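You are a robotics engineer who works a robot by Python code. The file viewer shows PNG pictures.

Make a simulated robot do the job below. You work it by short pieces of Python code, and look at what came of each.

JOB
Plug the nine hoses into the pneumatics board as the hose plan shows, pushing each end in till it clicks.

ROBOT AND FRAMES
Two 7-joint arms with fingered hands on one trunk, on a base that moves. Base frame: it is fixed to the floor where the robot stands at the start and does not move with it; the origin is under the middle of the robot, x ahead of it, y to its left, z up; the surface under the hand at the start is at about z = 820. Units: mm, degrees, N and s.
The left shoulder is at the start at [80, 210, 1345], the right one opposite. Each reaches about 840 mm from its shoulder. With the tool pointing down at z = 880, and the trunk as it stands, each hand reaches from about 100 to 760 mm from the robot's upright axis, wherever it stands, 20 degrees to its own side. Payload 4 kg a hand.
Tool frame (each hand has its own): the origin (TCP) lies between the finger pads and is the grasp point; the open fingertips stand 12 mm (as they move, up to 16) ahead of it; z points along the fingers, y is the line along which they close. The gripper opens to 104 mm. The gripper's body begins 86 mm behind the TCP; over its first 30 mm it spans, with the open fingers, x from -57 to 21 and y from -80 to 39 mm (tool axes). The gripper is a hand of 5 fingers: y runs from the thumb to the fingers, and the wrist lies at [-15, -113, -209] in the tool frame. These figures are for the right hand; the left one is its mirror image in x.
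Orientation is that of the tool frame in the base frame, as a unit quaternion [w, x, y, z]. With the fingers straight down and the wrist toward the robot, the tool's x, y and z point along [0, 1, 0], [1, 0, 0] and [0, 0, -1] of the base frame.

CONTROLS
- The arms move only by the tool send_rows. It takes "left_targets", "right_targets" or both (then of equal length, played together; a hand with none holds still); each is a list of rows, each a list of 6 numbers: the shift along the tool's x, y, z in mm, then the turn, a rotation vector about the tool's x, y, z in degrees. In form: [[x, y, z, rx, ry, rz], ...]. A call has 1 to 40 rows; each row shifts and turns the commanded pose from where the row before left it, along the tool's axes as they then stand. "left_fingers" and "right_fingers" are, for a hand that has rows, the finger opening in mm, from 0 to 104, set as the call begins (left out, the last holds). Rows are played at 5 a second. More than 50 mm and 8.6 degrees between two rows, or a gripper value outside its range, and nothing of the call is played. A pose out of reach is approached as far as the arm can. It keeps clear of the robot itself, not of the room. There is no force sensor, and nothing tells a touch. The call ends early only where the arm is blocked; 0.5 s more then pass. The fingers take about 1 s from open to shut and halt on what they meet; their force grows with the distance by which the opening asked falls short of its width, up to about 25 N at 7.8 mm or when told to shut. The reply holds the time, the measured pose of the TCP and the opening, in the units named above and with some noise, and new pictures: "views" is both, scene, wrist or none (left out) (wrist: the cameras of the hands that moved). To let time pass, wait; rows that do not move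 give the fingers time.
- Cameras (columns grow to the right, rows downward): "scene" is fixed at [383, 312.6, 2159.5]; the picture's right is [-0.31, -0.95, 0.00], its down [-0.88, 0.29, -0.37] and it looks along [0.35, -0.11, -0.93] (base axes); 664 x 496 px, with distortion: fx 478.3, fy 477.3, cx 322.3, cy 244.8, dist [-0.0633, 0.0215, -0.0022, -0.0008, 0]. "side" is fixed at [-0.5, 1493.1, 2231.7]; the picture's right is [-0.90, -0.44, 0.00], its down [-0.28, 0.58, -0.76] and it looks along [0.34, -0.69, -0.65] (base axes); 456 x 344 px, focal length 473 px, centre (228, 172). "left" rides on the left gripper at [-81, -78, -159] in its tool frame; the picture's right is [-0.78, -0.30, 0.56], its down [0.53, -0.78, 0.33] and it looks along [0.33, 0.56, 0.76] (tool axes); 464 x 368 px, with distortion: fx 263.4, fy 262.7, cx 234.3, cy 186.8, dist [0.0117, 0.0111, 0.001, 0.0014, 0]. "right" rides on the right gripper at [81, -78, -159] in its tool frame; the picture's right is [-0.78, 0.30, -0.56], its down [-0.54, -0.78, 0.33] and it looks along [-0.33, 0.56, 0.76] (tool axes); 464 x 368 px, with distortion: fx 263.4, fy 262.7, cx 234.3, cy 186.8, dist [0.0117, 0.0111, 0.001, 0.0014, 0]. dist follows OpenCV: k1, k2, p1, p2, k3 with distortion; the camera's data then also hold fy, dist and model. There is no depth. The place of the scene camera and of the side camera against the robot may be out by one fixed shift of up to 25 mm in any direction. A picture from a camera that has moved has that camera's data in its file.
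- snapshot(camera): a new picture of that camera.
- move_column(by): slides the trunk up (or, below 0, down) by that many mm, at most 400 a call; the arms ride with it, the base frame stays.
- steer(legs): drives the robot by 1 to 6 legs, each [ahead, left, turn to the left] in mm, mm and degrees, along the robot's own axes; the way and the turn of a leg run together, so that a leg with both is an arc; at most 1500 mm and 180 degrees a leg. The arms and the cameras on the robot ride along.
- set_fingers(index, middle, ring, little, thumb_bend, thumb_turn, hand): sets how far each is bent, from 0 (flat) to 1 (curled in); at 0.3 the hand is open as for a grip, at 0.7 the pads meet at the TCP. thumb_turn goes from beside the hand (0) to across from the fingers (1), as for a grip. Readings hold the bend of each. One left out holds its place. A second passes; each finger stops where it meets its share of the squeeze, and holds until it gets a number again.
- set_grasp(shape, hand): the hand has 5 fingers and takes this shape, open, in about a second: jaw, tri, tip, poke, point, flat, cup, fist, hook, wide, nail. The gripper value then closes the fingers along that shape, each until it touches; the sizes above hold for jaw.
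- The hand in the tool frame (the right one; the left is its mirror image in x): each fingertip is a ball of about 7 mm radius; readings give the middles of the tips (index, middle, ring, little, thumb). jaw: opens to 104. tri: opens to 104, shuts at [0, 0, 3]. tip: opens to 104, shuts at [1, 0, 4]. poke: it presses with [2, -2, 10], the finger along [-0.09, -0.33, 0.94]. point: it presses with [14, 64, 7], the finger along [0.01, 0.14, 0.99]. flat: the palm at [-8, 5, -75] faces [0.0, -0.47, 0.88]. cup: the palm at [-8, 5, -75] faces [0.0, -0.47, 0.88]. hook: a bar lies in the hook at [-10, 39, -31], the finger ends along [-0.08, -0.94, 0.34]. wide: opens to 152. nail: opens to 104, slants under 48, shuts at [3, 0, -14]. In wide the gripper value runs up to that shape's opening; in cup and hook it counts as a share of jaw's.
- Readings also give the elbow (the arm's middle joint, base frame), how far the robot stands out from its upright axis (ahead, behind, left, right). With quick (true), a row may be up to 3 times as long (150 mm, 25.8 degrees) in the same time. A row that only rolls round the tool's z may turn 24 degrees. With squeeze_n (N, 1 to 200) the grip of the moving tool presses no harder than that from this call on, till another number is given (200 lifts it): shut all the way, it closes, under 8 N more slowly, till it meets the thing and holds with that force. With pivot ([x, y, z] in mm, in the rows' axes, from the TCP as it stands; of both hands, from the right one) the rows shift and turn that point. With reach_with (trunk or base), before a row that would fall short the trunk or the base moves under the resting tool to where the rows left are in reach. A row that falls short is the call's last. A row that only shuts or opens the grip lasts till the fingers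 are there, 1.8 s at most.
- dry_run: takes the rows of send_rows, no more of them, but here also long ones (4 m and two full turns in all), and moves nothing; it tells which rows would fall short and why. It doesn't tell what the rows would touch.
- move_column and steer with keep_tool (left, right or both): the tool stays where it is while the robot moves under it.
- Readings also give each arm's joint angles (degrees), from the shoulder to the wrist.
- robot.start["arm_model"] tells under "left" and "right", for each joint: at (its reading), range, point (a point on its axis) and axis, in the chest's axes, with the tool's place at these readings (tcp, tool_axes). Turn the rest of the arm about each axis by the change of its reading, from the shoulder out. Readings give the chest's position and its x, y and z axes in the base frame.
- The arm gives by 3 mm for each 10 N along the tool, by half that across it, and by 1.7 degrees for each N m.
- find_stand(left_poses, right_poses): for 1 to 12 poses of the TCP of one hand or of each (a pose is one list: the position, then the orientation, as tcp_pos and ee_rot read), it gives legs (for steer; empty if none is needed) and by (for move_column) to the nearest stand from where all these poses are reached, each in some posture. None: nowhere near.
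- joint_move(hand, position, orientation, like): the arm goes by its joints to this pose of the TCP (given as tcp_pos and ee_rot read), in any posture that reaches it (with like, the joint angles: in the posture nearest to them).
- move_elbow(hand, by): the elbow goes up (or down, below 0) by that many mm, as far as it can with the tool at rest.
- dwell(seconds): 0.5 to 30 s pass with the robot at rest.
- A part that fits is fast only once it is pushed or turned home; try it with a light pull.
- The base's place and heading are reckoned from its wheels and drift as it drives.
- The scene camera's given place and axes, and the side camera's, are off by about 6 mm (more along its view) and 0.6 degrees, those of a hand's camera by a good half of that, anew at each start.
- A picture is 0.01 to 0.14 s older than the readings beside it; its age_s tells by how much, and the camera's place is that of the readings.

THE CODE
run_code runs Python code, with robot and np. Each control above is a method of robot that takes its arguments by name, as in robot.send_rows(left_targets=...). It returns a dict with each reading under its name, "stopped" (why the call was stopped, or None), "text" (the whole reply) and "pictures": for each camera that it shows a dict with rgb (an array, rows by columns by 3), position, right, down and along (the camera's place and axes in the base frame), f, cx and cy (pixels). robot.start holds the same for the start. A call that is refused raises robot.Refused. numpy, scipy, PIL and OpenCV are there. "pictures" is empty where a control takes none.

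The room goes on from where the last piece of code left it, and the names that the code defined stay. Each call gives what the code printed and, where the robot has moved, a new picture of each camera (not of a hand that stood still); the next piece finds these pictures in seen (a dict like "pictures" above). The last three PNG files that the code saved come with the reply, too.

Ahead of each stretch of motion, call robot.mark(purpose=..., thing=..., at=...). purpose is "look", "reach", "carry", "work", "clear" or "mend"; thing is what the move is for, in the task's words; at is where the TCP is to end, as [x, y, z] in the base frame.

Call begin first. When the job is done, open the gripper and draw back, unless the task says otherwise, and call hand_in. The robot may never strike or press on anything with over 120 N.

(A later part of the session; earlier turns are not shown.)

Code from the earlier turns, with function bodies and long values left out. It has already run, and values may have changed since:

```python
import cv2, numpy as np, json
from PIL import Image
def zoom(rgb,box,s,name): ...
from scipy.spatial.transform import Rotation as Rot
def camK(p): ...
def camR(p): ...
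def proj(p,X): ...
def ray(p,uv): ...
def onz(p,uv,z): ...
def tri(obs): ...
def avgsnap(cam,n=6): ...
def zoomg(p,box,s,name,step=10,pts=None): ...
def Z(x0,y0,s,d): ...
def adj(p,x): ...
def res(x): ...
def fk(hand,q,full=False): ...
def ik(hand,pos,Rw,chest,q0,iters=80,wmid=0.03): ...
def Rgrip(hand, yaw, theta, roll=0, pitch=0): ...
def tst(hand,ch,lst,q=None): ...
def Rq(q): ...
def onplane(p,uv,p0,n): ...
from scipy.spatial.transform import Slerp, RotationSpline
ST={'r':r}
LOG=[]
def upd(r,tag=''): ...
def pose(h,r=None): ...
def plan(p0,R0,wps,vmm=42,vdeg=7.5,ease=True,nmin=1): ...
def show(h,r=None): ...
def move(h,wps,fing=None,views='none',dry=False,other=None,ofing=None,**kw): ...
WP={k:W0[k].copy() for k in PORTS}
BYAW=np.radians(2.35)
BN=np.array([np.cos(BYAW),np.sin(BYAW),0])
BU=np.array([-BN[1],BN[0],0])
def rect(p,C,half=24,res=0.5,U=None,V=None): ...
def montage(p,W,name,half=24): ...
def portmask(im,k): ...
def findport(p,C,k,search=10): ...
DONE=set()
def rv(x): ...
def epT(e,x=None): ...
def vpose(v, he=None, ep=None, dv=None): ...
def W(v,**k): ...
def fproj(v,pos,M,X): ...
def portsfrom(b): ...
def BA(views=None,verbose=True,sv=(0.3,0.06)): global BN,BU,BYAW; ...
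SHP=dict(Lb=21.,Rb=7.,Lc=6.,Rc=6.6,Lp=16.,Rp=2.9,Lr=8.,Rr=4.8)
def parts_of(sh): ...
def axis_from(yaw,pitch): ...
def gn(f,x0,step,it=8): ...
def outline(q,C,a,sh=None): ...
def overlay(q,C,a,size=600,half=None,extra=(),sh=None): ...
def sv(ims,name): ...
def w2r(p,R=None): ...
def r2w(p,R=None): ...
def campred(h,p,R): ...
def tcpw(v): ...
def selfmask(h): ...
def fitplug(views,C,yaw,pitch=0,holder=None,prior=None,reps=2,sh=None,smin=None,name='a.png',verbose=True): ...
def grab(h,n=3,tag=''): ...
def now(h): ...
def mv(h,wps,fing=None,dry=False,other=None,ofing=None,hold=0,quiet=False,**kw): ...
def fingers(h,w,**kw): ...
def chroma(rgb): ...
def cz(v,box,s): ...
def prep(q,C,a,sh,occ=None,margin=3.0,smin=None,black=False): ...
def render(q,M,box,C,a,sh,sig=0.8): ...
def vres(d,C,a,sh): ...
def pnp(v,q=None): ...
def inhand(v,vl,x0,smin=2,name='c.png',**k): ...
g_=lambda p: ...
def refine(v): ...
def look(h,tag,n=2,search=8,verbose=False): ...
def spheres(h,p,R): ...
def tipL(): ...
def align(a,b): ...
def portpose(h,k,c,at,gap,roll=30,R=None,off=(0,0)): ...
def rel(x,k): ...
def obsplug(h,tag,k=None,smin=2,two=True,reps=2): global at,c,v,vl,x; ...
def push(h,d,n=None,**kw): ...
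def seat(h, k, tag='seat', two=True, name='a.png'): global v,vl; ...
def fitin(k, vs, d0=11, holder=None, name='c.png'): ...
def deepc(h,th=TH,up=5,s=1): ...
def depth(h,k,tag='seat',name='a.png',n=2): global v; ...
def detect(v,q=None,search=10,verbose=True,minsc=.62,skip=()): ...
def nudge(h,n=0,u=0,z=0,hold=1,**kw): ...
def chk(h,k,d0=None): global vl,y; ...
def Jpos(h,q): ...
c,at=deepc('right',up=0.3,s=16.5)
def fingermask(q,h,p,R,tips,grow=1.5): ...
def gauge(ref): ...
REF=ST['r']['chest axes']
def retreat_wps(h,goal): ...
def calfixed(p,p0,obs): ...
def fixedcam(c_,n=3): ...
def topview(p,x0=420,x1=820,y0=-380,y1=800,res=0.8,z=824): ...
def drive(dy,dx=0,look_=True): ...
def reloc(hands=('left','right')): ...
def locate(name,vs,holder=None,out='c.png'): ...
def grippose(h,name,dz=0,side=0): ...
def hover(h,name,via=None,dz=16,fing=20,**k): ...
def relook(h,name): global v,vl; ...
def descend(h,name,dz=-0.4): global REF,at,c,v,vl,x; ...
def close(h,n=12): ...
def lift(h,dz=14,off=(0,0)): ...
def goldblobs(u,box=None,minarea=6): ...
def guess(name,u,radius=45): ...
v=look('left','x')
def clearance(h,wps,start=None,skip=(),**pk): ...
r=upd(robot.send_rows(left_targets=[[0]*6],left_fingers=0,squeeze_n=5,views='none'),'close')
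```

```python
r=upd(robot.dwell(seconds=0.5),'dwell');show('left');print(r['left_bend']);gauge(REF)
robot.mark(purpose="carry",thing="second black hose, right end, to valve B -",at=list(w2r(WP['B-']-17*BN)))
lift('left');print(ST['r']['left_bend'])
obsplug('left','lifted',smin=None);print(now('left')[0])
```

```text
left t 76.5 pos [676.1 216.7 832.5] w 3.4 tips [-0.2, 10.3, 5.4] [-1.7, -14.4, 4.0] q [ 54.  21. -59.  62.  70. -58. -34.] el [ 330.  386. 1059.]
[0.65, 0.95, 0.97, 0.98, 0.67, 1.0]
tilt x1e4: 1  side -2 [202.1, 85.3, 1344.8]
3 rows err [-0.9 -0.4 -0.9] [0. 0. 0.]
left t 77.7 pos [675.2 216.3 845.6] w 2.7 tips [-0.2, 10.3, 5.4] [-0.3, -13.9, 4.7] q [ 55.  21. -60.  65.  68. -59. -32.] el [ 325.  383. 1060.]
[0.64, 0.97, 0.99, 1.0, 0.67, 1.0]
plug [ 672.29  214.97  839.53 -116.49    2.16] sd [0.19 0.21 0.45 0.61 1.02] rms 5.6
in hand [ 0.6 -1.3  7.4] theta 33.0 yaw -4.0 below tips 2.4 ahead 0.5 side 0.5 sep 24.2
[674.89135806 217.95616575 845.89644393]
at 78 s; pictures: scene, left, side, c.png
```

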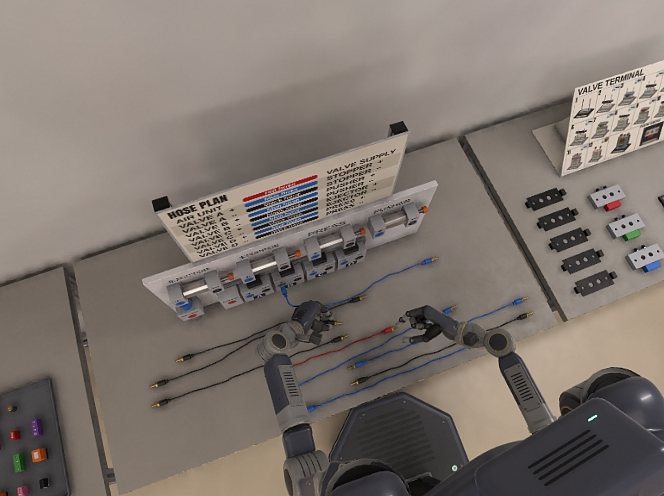

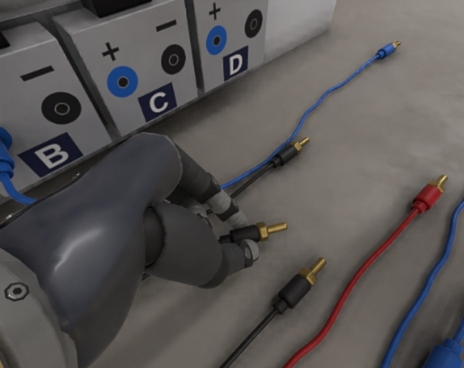

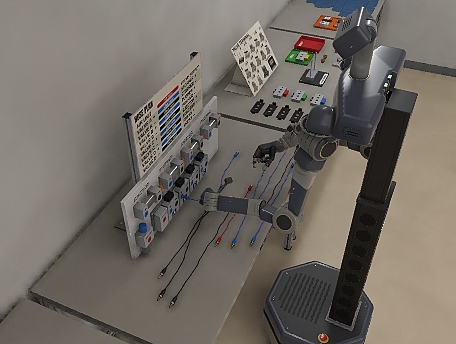

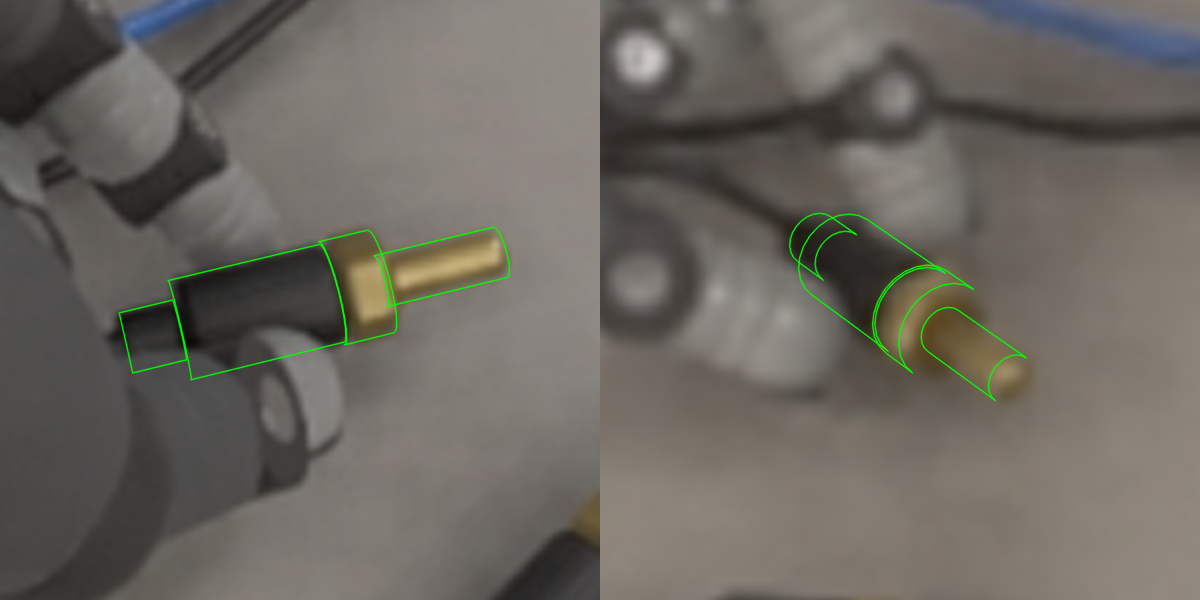

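```python
ps=fixedcam('scene');Image.fromarray(topview(ps,380,900,-420,820,0.9)).save('a.png')
pd=fixedcam('side');zoomg(g_(pd),(60,40,400,300),3.5,'b.png',step=20)
h='left';p,R=portpose(h,'B-',c,at,7);print(p,now(h)[0]);p0,R0=now(h)
for t,l in LOG[-8:]: print(t,l['t'])
print(ST['r'].keys())
```

```text
[757.79252603 271.0949706  911.10230836] [674.89135806 217.95616575 845.89644393]
close 71.4
dwell 71.9
move left 73.0
fingers 74.2
move left 75.3
close 76.0
dwell 76.5
move left 77.7
dict_keys(['stopped', 'text', 't', 'left_tcp_pos', 'left_ee_rot', 'left_gripper_width', 'left_shape', 'left_bend', 'left_fingertips', 'left_joint angles', 'left_elbow', 'right_tcp_pos', 'right_ee_rot', 'right_gripper_width', 'right_shape', 'right_bend', 'right_fingertips', 'right_joint angles', 'right_elbow', "left joints allow a turn about the tool's z of", 'trunk travel left (down, up)', 'robot x, y, heading', 'stands out', 'chest position', 'chest axes', 'pictures'])
at 78 s; pictures: a.png, b.png
```

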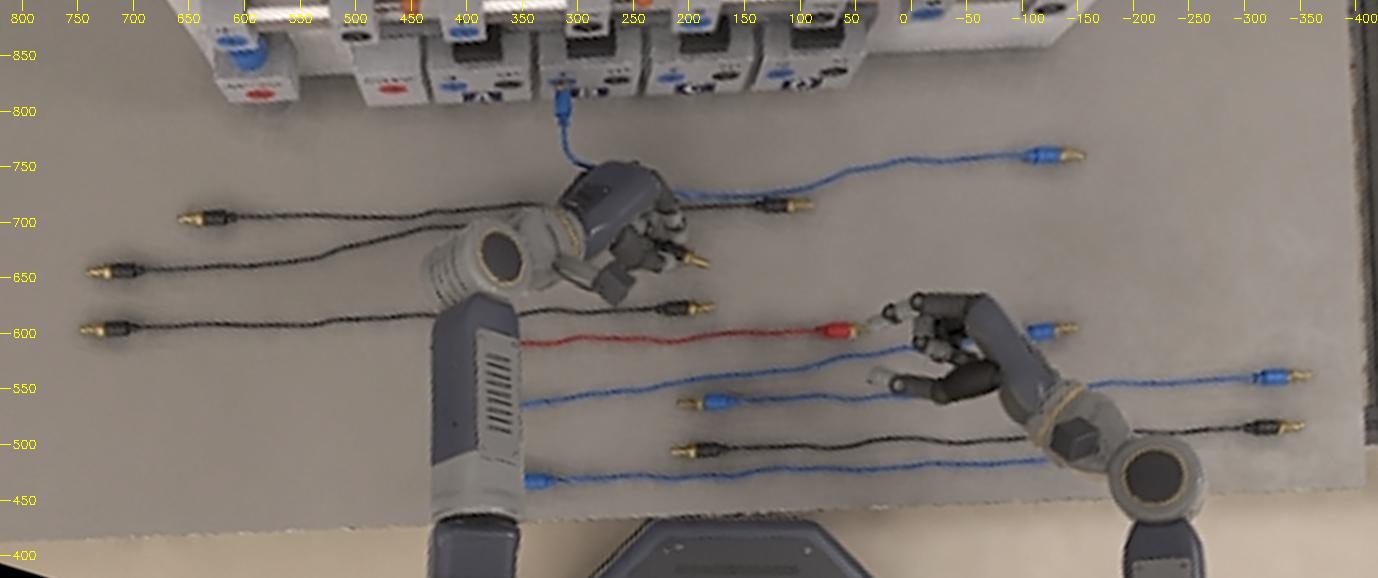

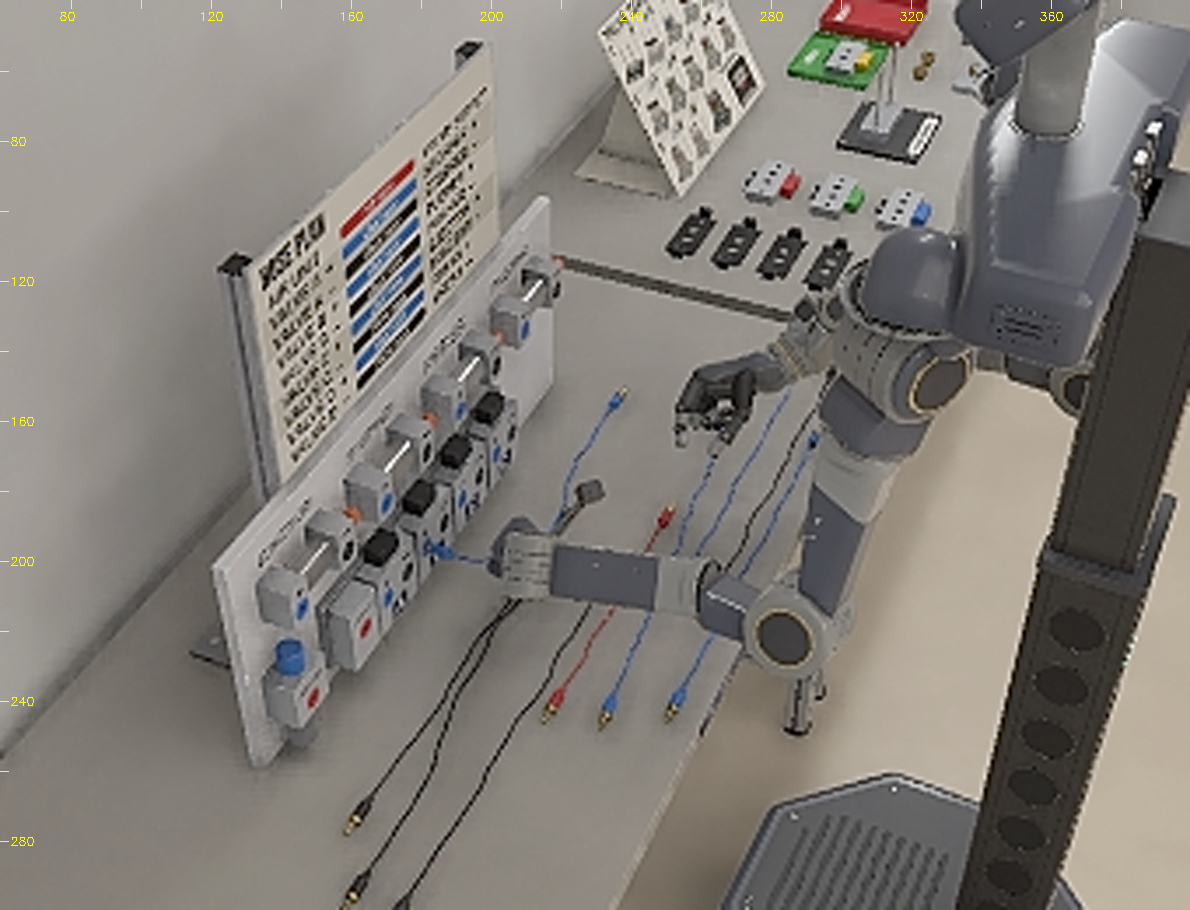

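```python
def slerpR(R0,R1,f): return Slerp([0,1],Rot.from_matrix([R0,R1]))([f]).as_matrix()[0]
h='left';k='B-';p,R=portpose(h,k,c,at,7);p0,R0=now(h)
wps=[(p0+[2,6,28],slerpR(R0,R,.12)),(p-BN*48+[0,-10,6],slerpR(R0,R,.72)),(p-BN*18,R),(p,R)]
clearance(h,wps);d=mv(h,wps,dry=True)
robot.mark(purpose='carry',thing='black hose end to valve B -',at=[float(t) for t in w2r(p)])
if 'every row' in d['text']:
    mv(h,wps,vmm=25,vdeg=7.5);obsplug(h,'pre',k)
```

```text
clear: board (32.4, 18, 4) table 19 other hand 182 plugs (15.2, 'B+', 18, 1)
19 rows: every row is in reach
19 rows err [ 1.1 -0.5  0.3] [ 0.2  -0.03 -0.11]
left t 82.0 pos [759.6 269.  911.4] w 2.9 tips [-0.2, 10.3, 5.4] [-0.3, -13.9, 4.7] q [ 34.  26. -59.  82.   0. -81. 140.] el [ 373.  378. 1070.]
plug [761.54 267.83 905.57  -0.17   3.14] sd [0.18 0.19 0.72 0.49 1.23] rms 7.2
in hand [ 1.6 -0.9  8.3] theta 31.6 yaw -7.5 below tips 3.7 ahead -0.0 side 0.9 sep 24.2
B- tip: depth -7.1 left -0.7 up 1.4 | yaw -2.4 pitch 3.1
at 82 s; pictures: scene, left, side, c.png
```

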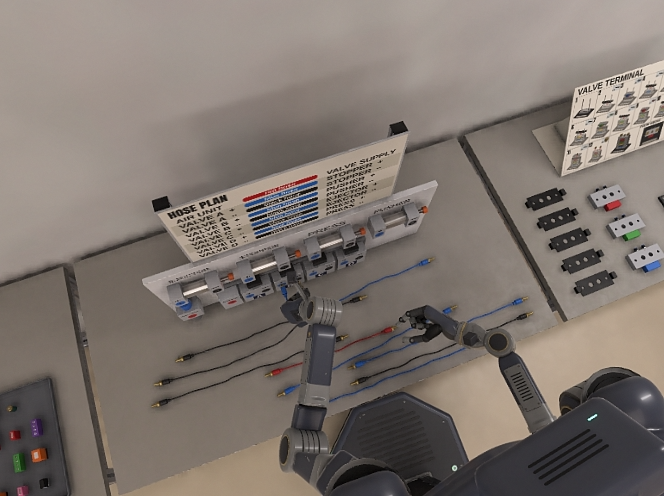

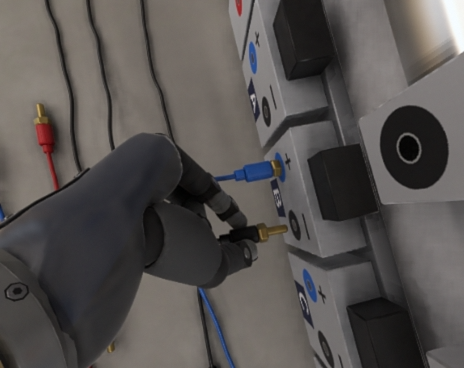

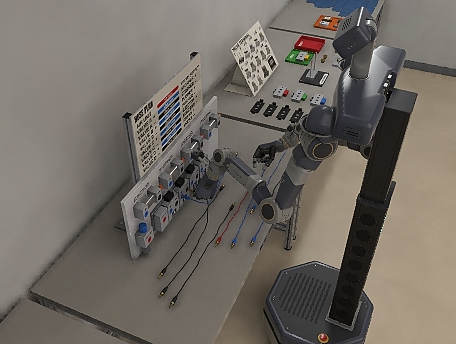

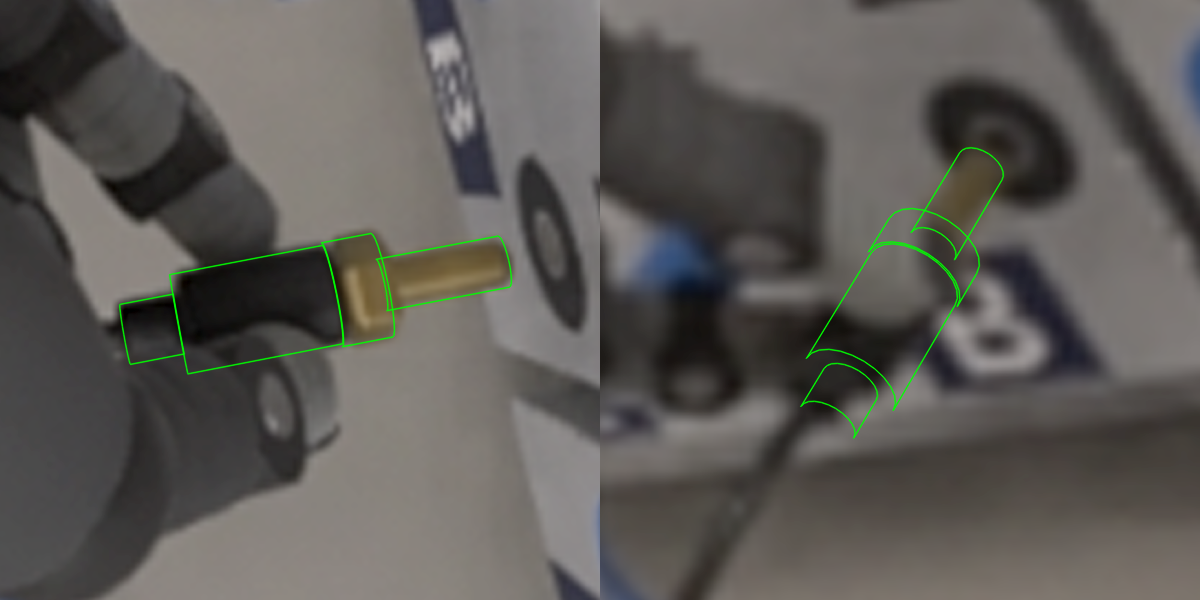

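```python
def enter(h,k,d=8.5,**kw):
    global REF
    REF=ST['r']['chest axes'];p0,R0=now(h)
    p1,R1=portpose(h,k,c,at,2.5,R=R0);p2,_=portpose(h,k,c,at,-d,R=R0)
    robot.mark(purpose='work',thing='push hose end into '+k,at=[float(t) for t in w2r(p2)])
    mv(h,[(p1,R1),(p2,R1)],vmm=3.2,vdeg=2.5,ease=False,**kw);gauge(REF)
    return obsplug(h,'in',None,two=True,reps=1) if 0 else None
enter('left','B-');chk('left','B-')
```

```text
6 rows err [-0.7 -2.6  0.2] [-0.19  0.19 -0.24]
left t 83.6 pos [773.8 267.7 912.8] w 3.5 tips [-1.5, 10.5, 4.7] [0.9, -13.2, 3.1] q [ 28.  31. -56.  76.   4. -84. 142.] el [ 404.  376. 1081.]
tilt x1e4: 8  side 0 [202.0, 85.4, 1345.7]
B- hand says depth 6.5, picture says 5.0 lateral [-1.2 -0.7] ['A-', 'B-', 'ST-']
B- depth 5.8 yaw 2.2 pitch 12.1 [-0.3 -0. ] sd [0.1 0.7 1.2]
plug in tool [ 3.7  1.5 12.2]
at 84 s; pictures: scene, left, side, a.png
```

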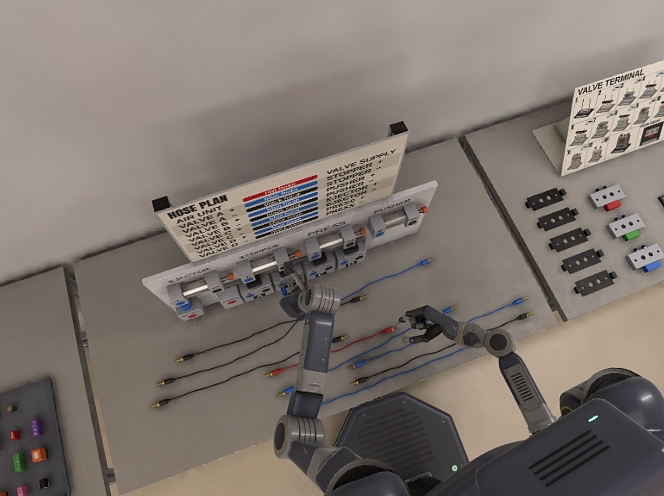

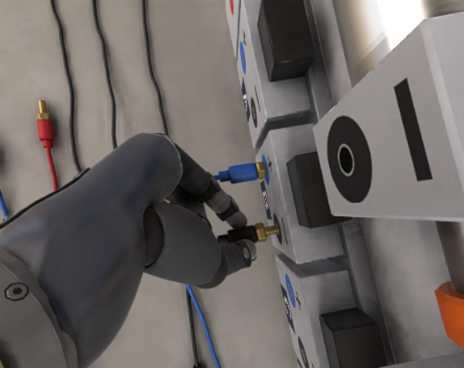

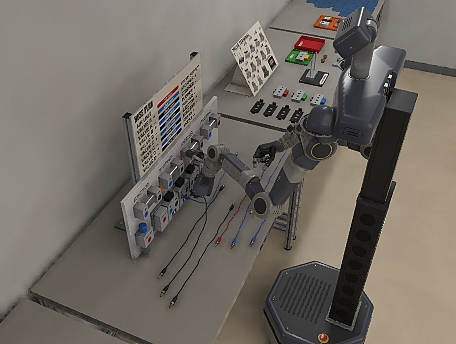

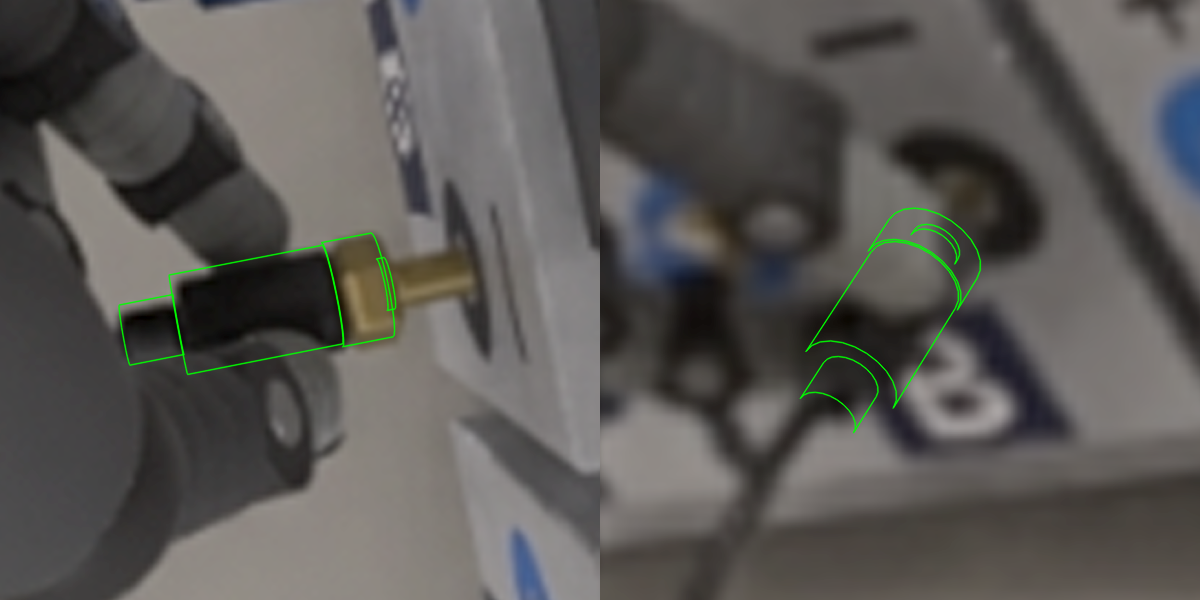

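```python
nudge('left',n=4.5,u=1.2,z=0.3,hold=1,squeeze_n=7,vmm=2.5);gauge(REF);chk('left','B-')
```

```text
2 rows err [ 1.7 -0.4  2.7] [-0.02 -0.17 -0.07]
left t 84.8 pos [778.7 269.9 914.9] w 3.7 tips [-1.3, 6.8, 2.3] [-1.3, -7.1, 1.6] q [ 28.  32. -56.  76.   5. -83. 142.] el [ 409.  378. 1084.]
tilt x1e4: 4  side -2 [202.1, 86.5, 1344.4]
B- hand says depth 11.2, picture says 13.6 lateral [ 2.1 -0. ] []
B- depth 12.1 yaw 0.9 pitch -10.5 [ 0.2 -0.4] sd [0.5 1.2 3.2]
plug in tool [-0.  -4.6  7. ]
at 85 s; pictures: scene, left, side, a.png
```

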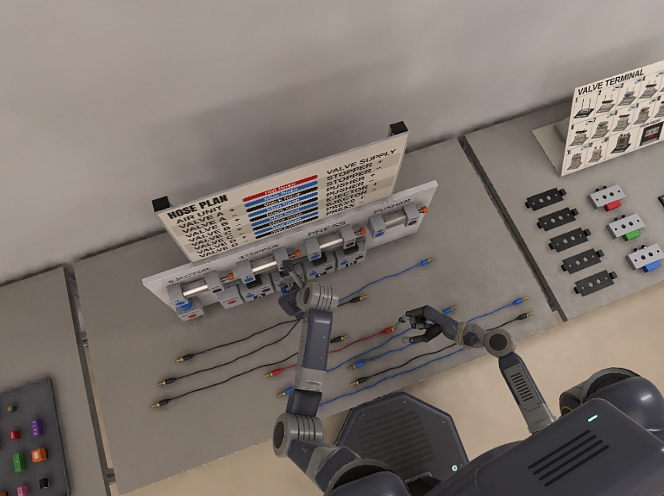

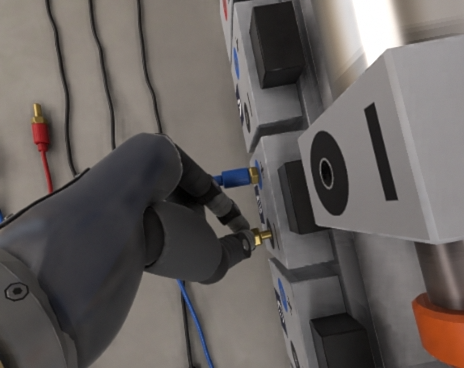

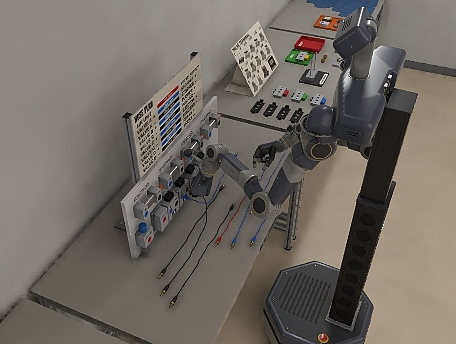

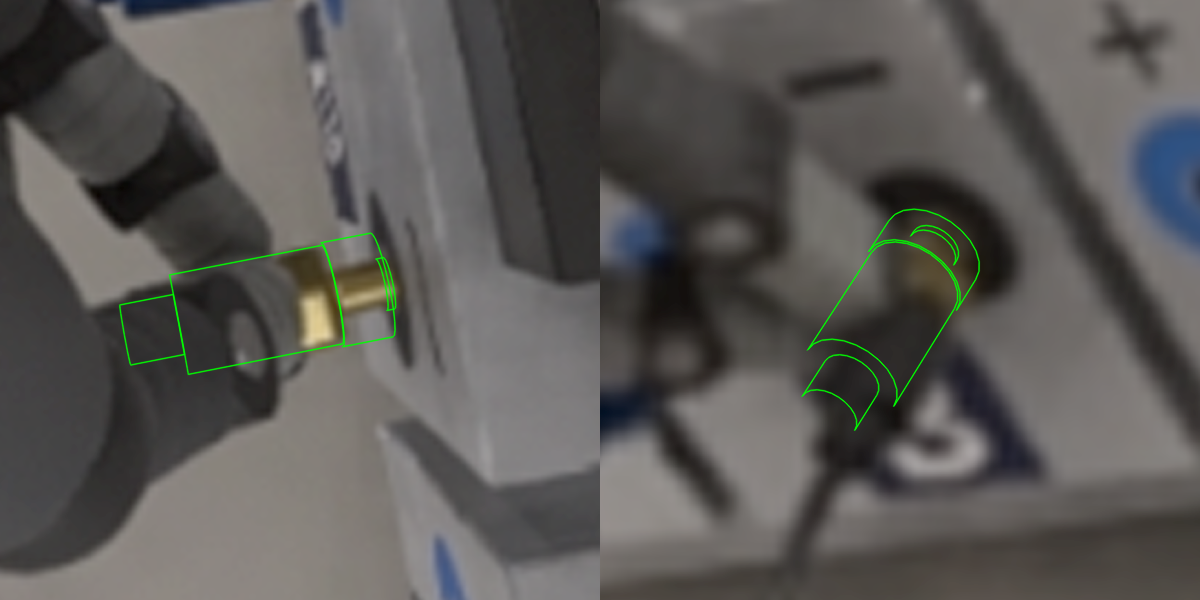

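```python
robot.mark(purpose='work',thing='seat hose end in valve B -',at=[float(t) for t in w2r(now('left')[0]-BN*8)])
nudge('left',n=-6,u=-0.5,z=1,hold=2,fing=26,vmm=3);gauge(REF)
v=look('left','free');vl=look('right','o',3)
y,(Cp,ap)=fitin('B-',[v,vl],d0=7,holder=None)
print(now('left')[0]-WP['B-'])
```

```text
3 rows err [ 1.2 -2.  -0.3] [-0.16  0.23  0.18]
left t 86.0 pos [772.3 269.8 913.3] w 27.7 tips [-0.1, 19.5, 4.1] [-0.3, -20.9, 3.0] q [ 28.  31. -56.  77.   4. -84. 142.] el [ 403.  376. 1081.]
tilt x1e4: -1  side 1 [202.6, 85.8, 1343.3]
B- depth 6.2 yaw 1.2 pitch 16.7 [ 0. -0.] sd [0.1 0.8 1.2]
[-31.08859718   3.84927897   6.44691601]
at 86 s; pictures: scene, left, side, c.png
```

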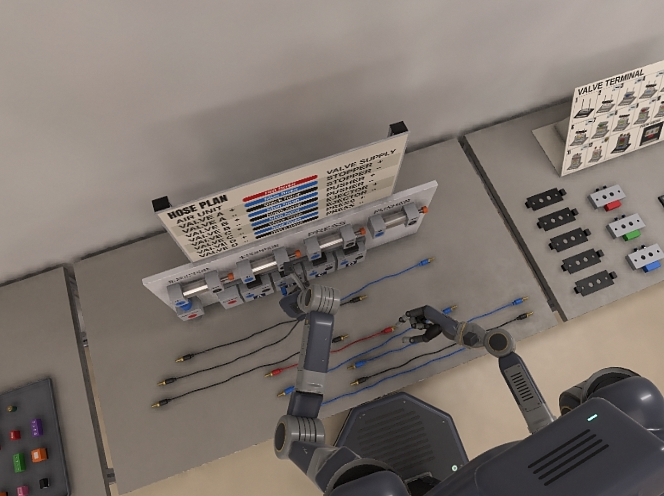

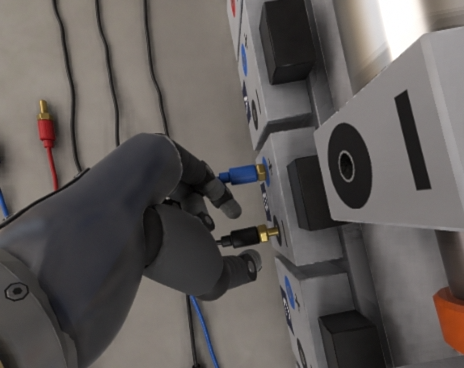

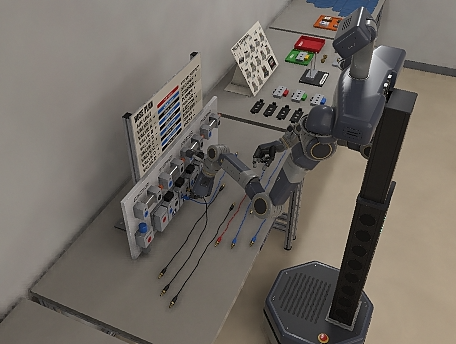

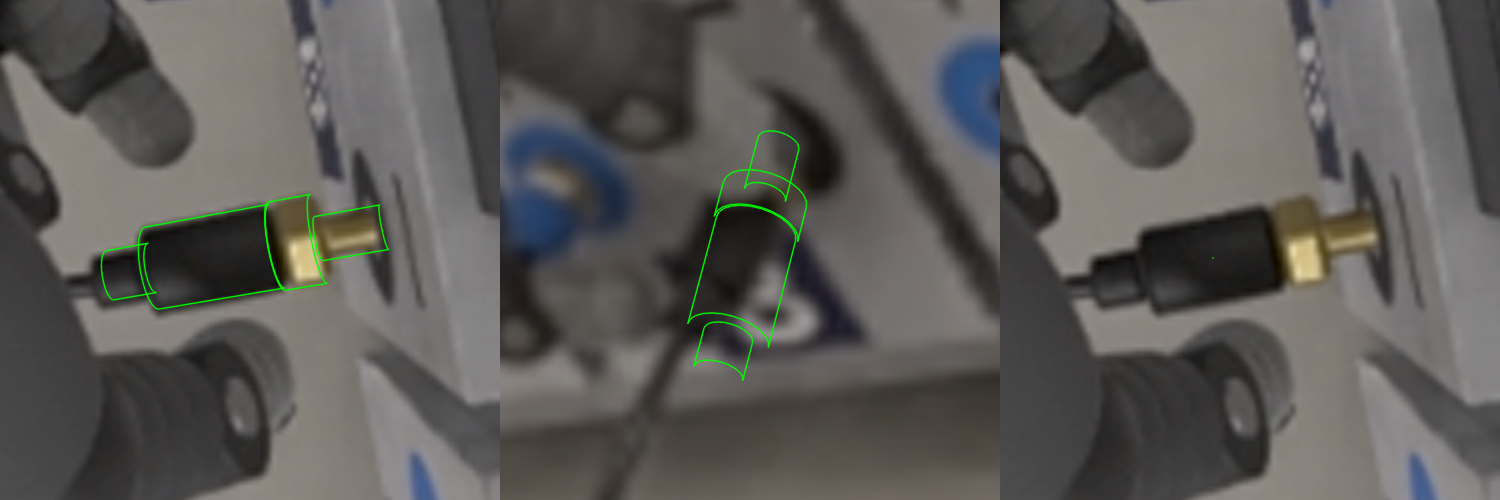

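```python
k='B-'
def CAin(k,d,yaw=0,pitch=0):
    a=axis_from(np.degrees(BYAW)+yaw,pitch);return WP[k]+a*(d-tipL()),a
sv([overlay(W(vl),*CAin(k,5.7,1,pt),500,sh=dict(SHP,Lp=10)) for pt in(0,4)]+[overlay(W(v),*CAin(k,5.7,1,2),500,sh=dict(SHP,Lp=10))],'a.png')
```

```text
at 86 s; pictures: a.png
```

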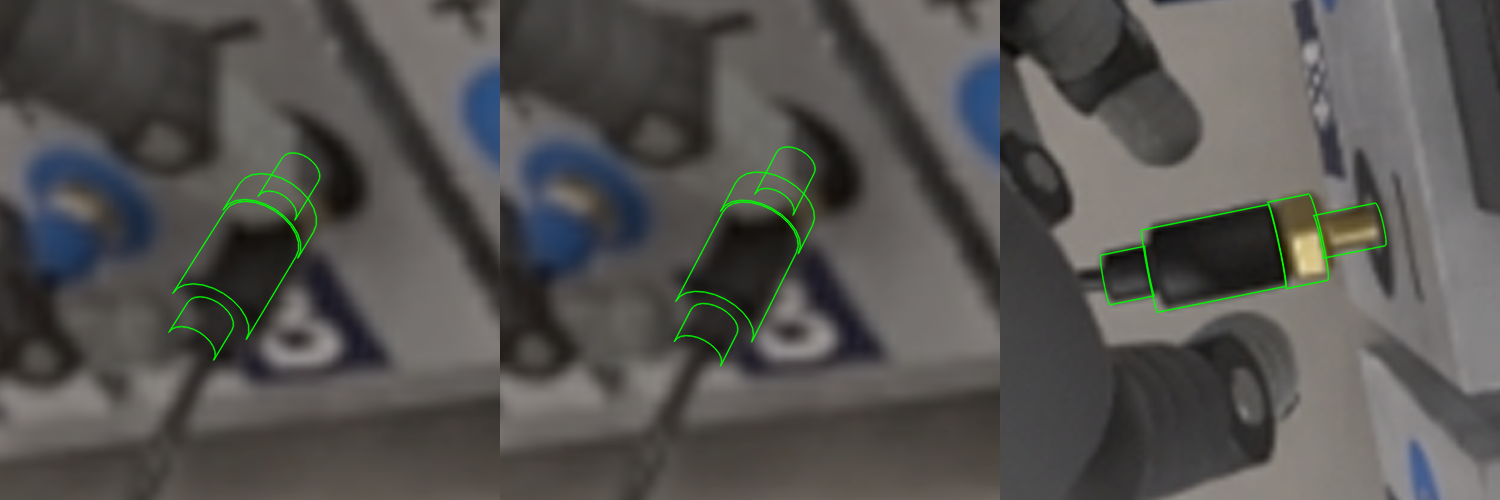

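```python
def tailpose(h,k,d,yaw=0,pitch=0,R=None,up=0.3,s=16.5):
    global c,at
    c,at=deepc(h,up=up,s=s);R=now(h)[1] if R is None else R
    p,R=portpose(h,k,c,at,-d,R=R)
    Cp,a=CAin(k,d,yaw,pitch);off=(Cp-s*a)-(WP[k]+BN*(d-tipL()-s))
    return p+off,R
h='left';k='B-'
p,R=tailpose(h,k,5.7,1,3.5)
print(np.round(p-now(h)[0],1),np.degrees(Rot.from_matrix(R@now(h)[1].T).as_rotvec()))
mv(h,[(p,R)],vmm=7,vdeg=4,ease=False,fing=22)
def tails(h,k,d,yaw=0,pitch=0,name='a.png'):
    global v,vl
    o='left' if h=='right' else 'right'
    v=look(h,'tail');vl=look(o,'o',3);pw,Rw=tcpw(v);T=[pw+Rw@v['tips'][i] for i in(0,4)];m=(T[0]+T[1])/2
    Cp,a=CAin(k,d,yaw,pitch);e=m-Cp
    print('tips mid vs plug: along %.1f left %.1f up %.1f sep %.1f'%(e@a,(e-a*(e@a))@BU,(e-a*(e@a))[2],np.linalg.norm(T[0]-T[1])),'| vs port axis: left %.1f up %.1f'%((m-WP[k])@BU,(m-WP[k])[2]))
    sv([overlay(W(u),Cp,a,600,sh=dict(SHP,Lp=max(16.4-d,1.1)),extra=T) for u in(v,vl)],name)
tails(h,k,5.7,1,3.5)
```

```text
[-14.9  -4.5  -7.2] [ 0.2591494  -6.61988401 -5.10028198]
3 rows err [ 2.6 -1.4 -0. ] [ 0.39 -0.04 -0.17]
left t 87.1 pos [759.  265.1 905.2] w 20.3 tips [0.4, 18.6, 4.3] [0.1, -17.8, 3.5] q [ 37.  23. -62.  83.  -4. -75. 138.] el [ 358.  373. 1061.]
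tips mid vs plug: along -14.1 left -0.0 up -1.1 sep 36.4 | vs port axis: left -0.8 up -3.7
at 87 s; pictures: scene, left, side, a.png
```

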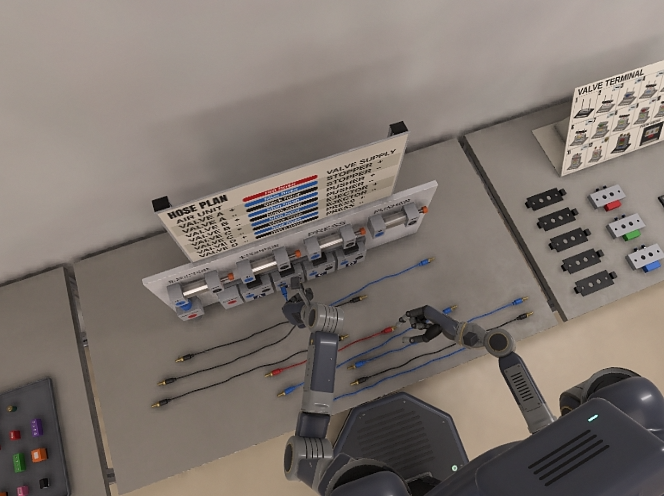

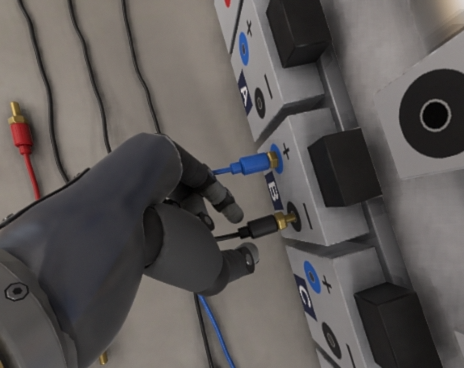

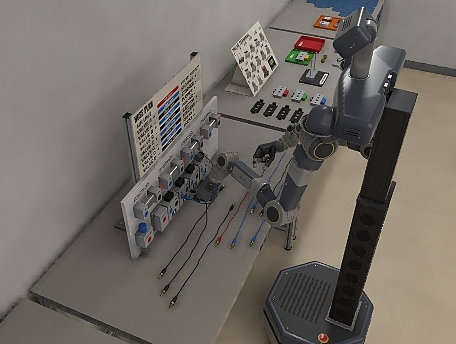

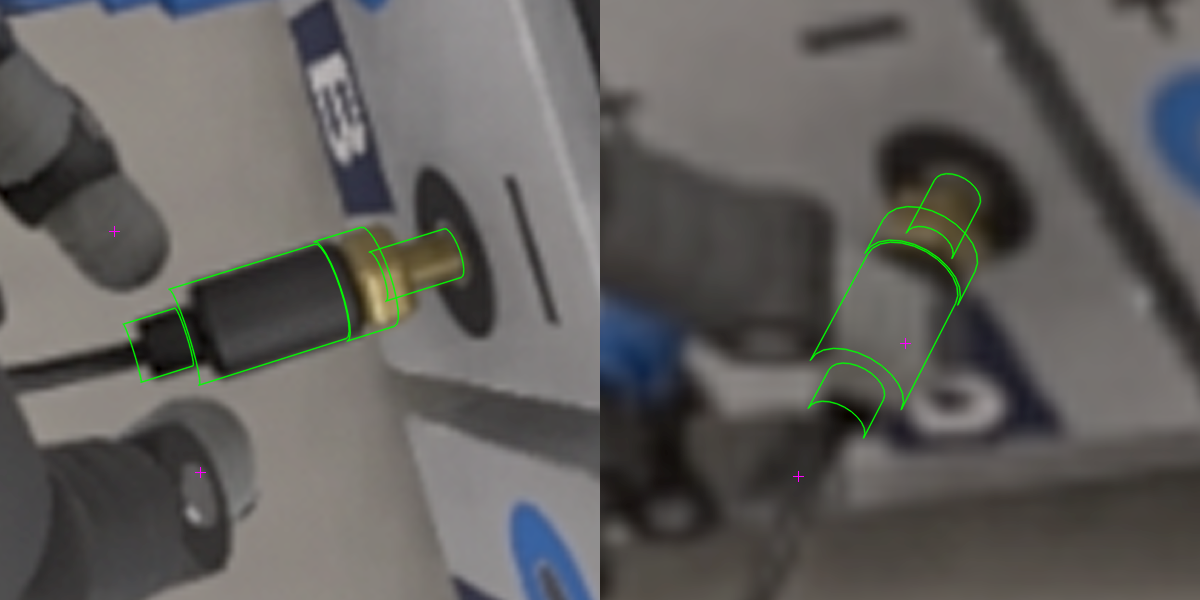

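```python
REF=ST['r']['chest axes'];nudge(h,n=-0.5,u=0.3,z=1.2,hold=3,fing=0,squeeze_n=12);gauge(REF);print(ST['r']['left_bend']);tails(h,k,6.5,1,2)
```

```text
1 rows err [-2.3  0.3 -0.1] [0.01 0.28 0.17]
left t 88.3 pos [756.2 266.6 906.5] w 3.5 tips [-3.6, 5.7, 2.7] [-1.3, -6.8, 1.1] q [ 37.  22. -62.  84.  -4. -75. 138.] el [ 355.  373. 1065.]
tilt x1e4: 0  side -1 [202.1, 86.0, 1343.6]
[0.7, 0.95, 0.97, 0.98, 0.68, 1.0]
tips mid vs plug: along -14.9 left 1.7 up 2.4 sep 12.8 | vs port axis: left 1.0 up 0.9
at 88 s; pictures: scene, left, side, a.png
```

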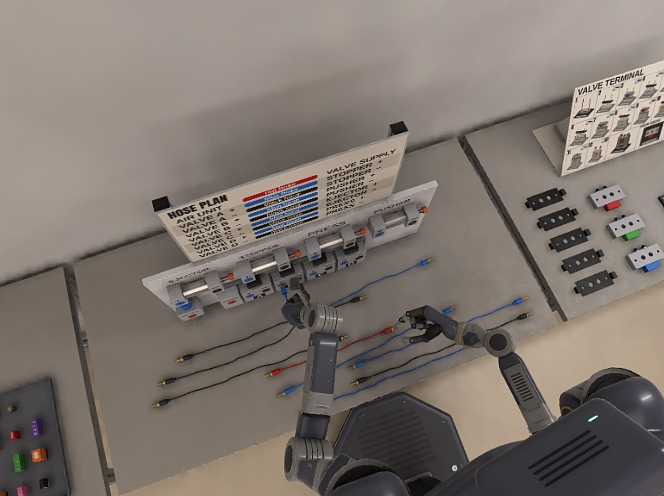

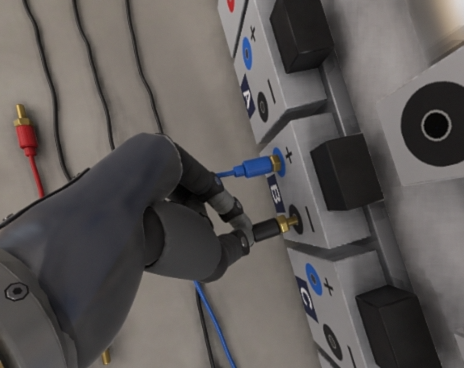

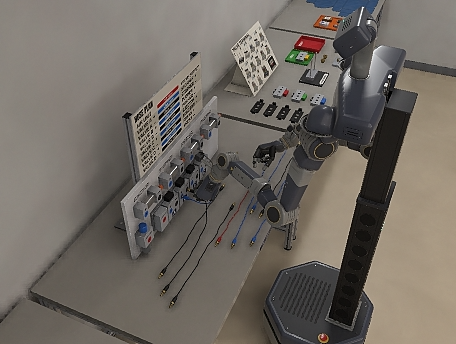

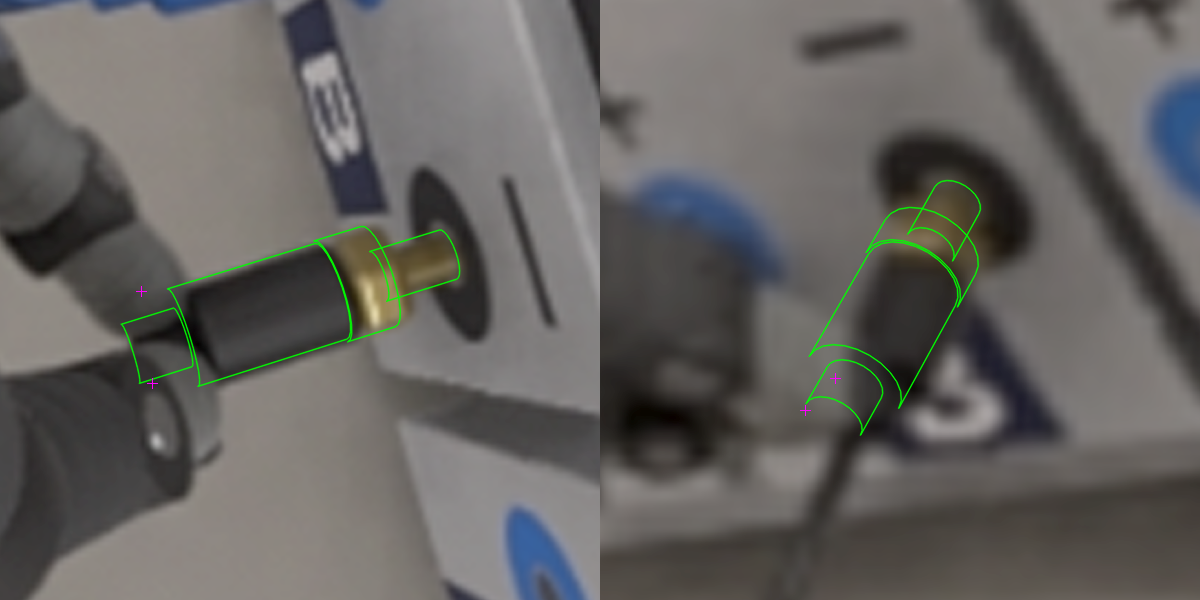

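```python
robot.mark(purpose='mend',thing='grip tail of hose end in valve B -',at=[float(t) for t in w2r(now('left')[0]-[0,1,3])])
nudge(h,n=0,u=-1,z=-2.5,hold=2,fing=16,squeeze_n=7);tails(h,k,6.5,1,5)
sv([overlay(W(vl),*CAin(k,6.5,1,pt),460,sh=dict(SHP,Lp=10)) for pt in(3,6)]+[overlay(W(vl),*CAin(k,6.5,1,4),460,sh={kk:1e-3 for kk in SHP})],'b.png')
```

```text
1 rows err [-0.8 -2.5 -0.4] [-0.2   0.05 -0.15]
left t 89.5 pos [756.8 263.4 903.8] w 17.5 tips [0.0, 15.9, 3.9] [-0.3, -16.8, 3.3] q [ 37.  22. -62.  83.  -4. -75. 138.] el [ 357.  371. 1064.]
tips mid vs plug: along -15.9 left -1.0 up 0.0 sep 32.7 | vs port axis: left -1.8 up -3.7
at 90 s; pictures: scene, left, side, a.png, b.png
```

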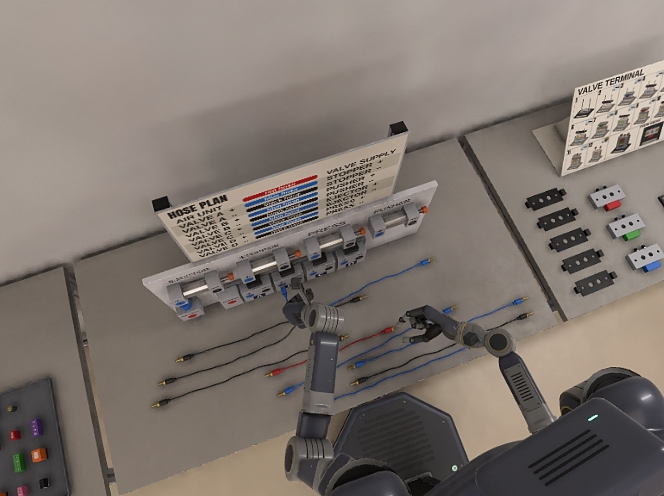

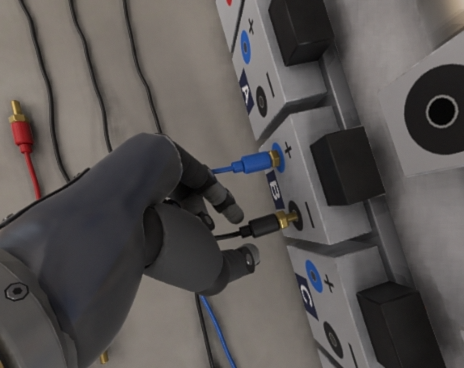

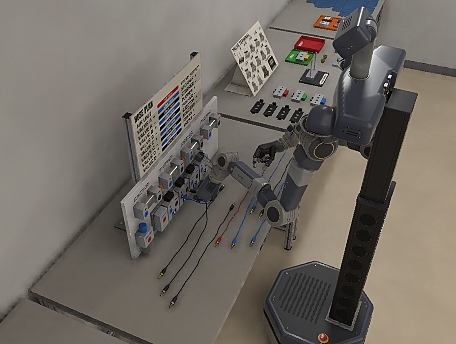

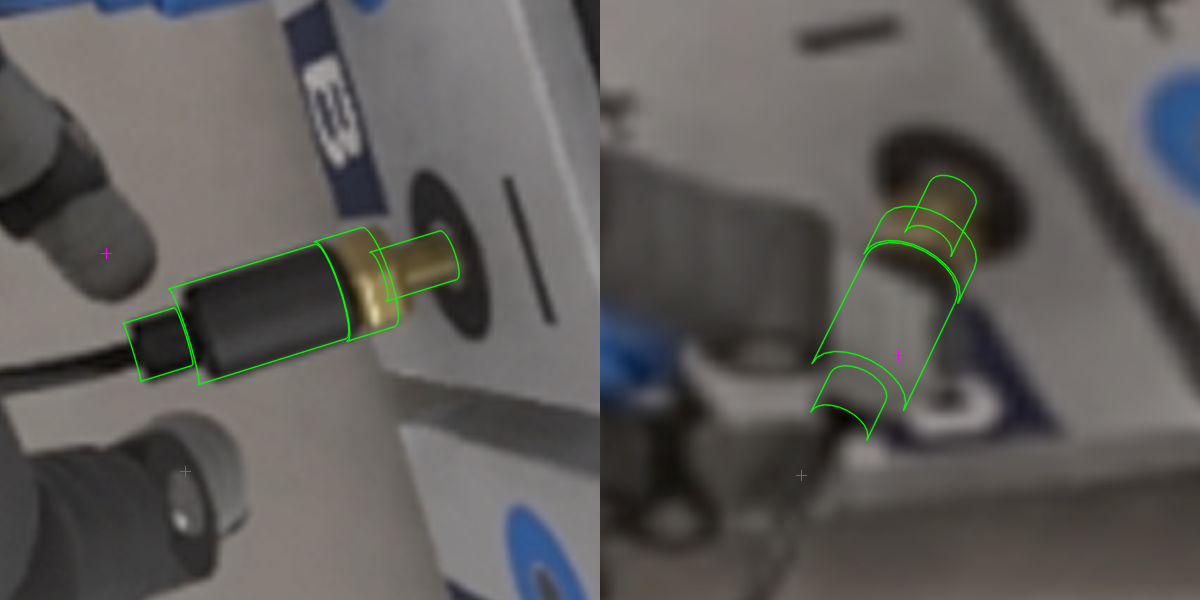

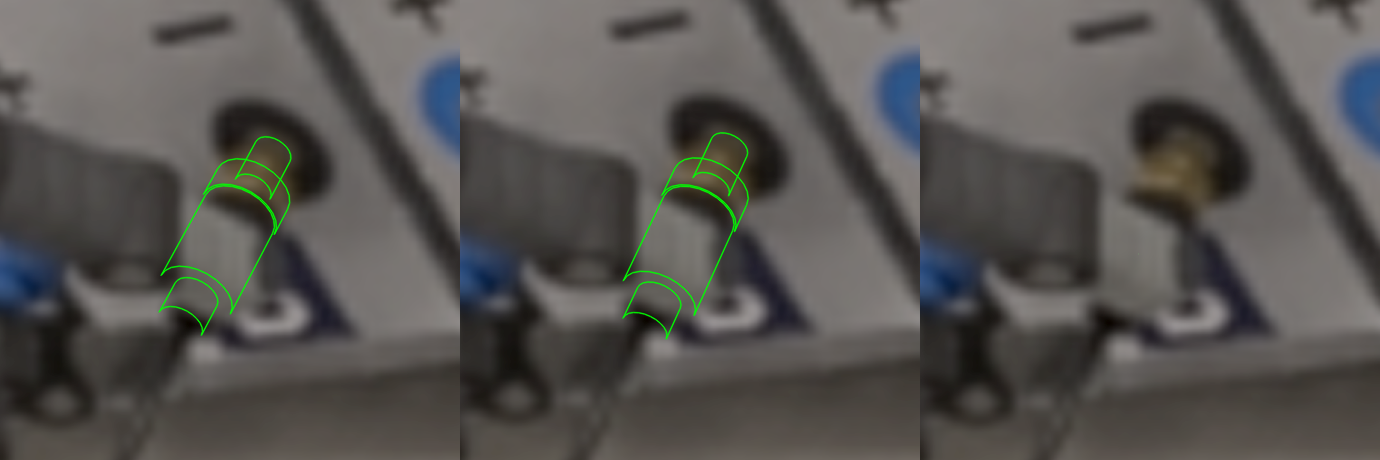

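```python
def shut(h,n=5,dw=0.5):
    r=upd(robot.send_rows(**{h+'_targets':[[0]*6],h+'_fingers':0},squeeze_n=n,views='none'),'close')
    if dw and min(r[h+'_bend'][1:4])<0.955: r=upd(robot.dwell(seconds=dw),'dwell')
    show(h);print(r[h+'_bend'])
shut(h,7);gauge(REF);tails(h,k,6.5,1,4)
```

```text
left t 90.8 pos [756.6 265.1 904.7] w 0.2 tips [-0.3, 8.1, 4.9] [0.3, -10.1, 3.0] q [ 37.  22. -62.  83.  -4. -75. 138.] el [ 357.  371. 1064.]
[0.66, 0.96, 0.98, 0.99, 0.68, 1.0]
tilt x1e4: 0  side -1 [202.2, 86.1, 1344.4]
tips mid vs plug: along -16.0 left -0.8 up -0.6 sep 18.3 | vs port axis: left -1.5 up -3.6
at 91 s; pictures: scene, left, side, a.png
```

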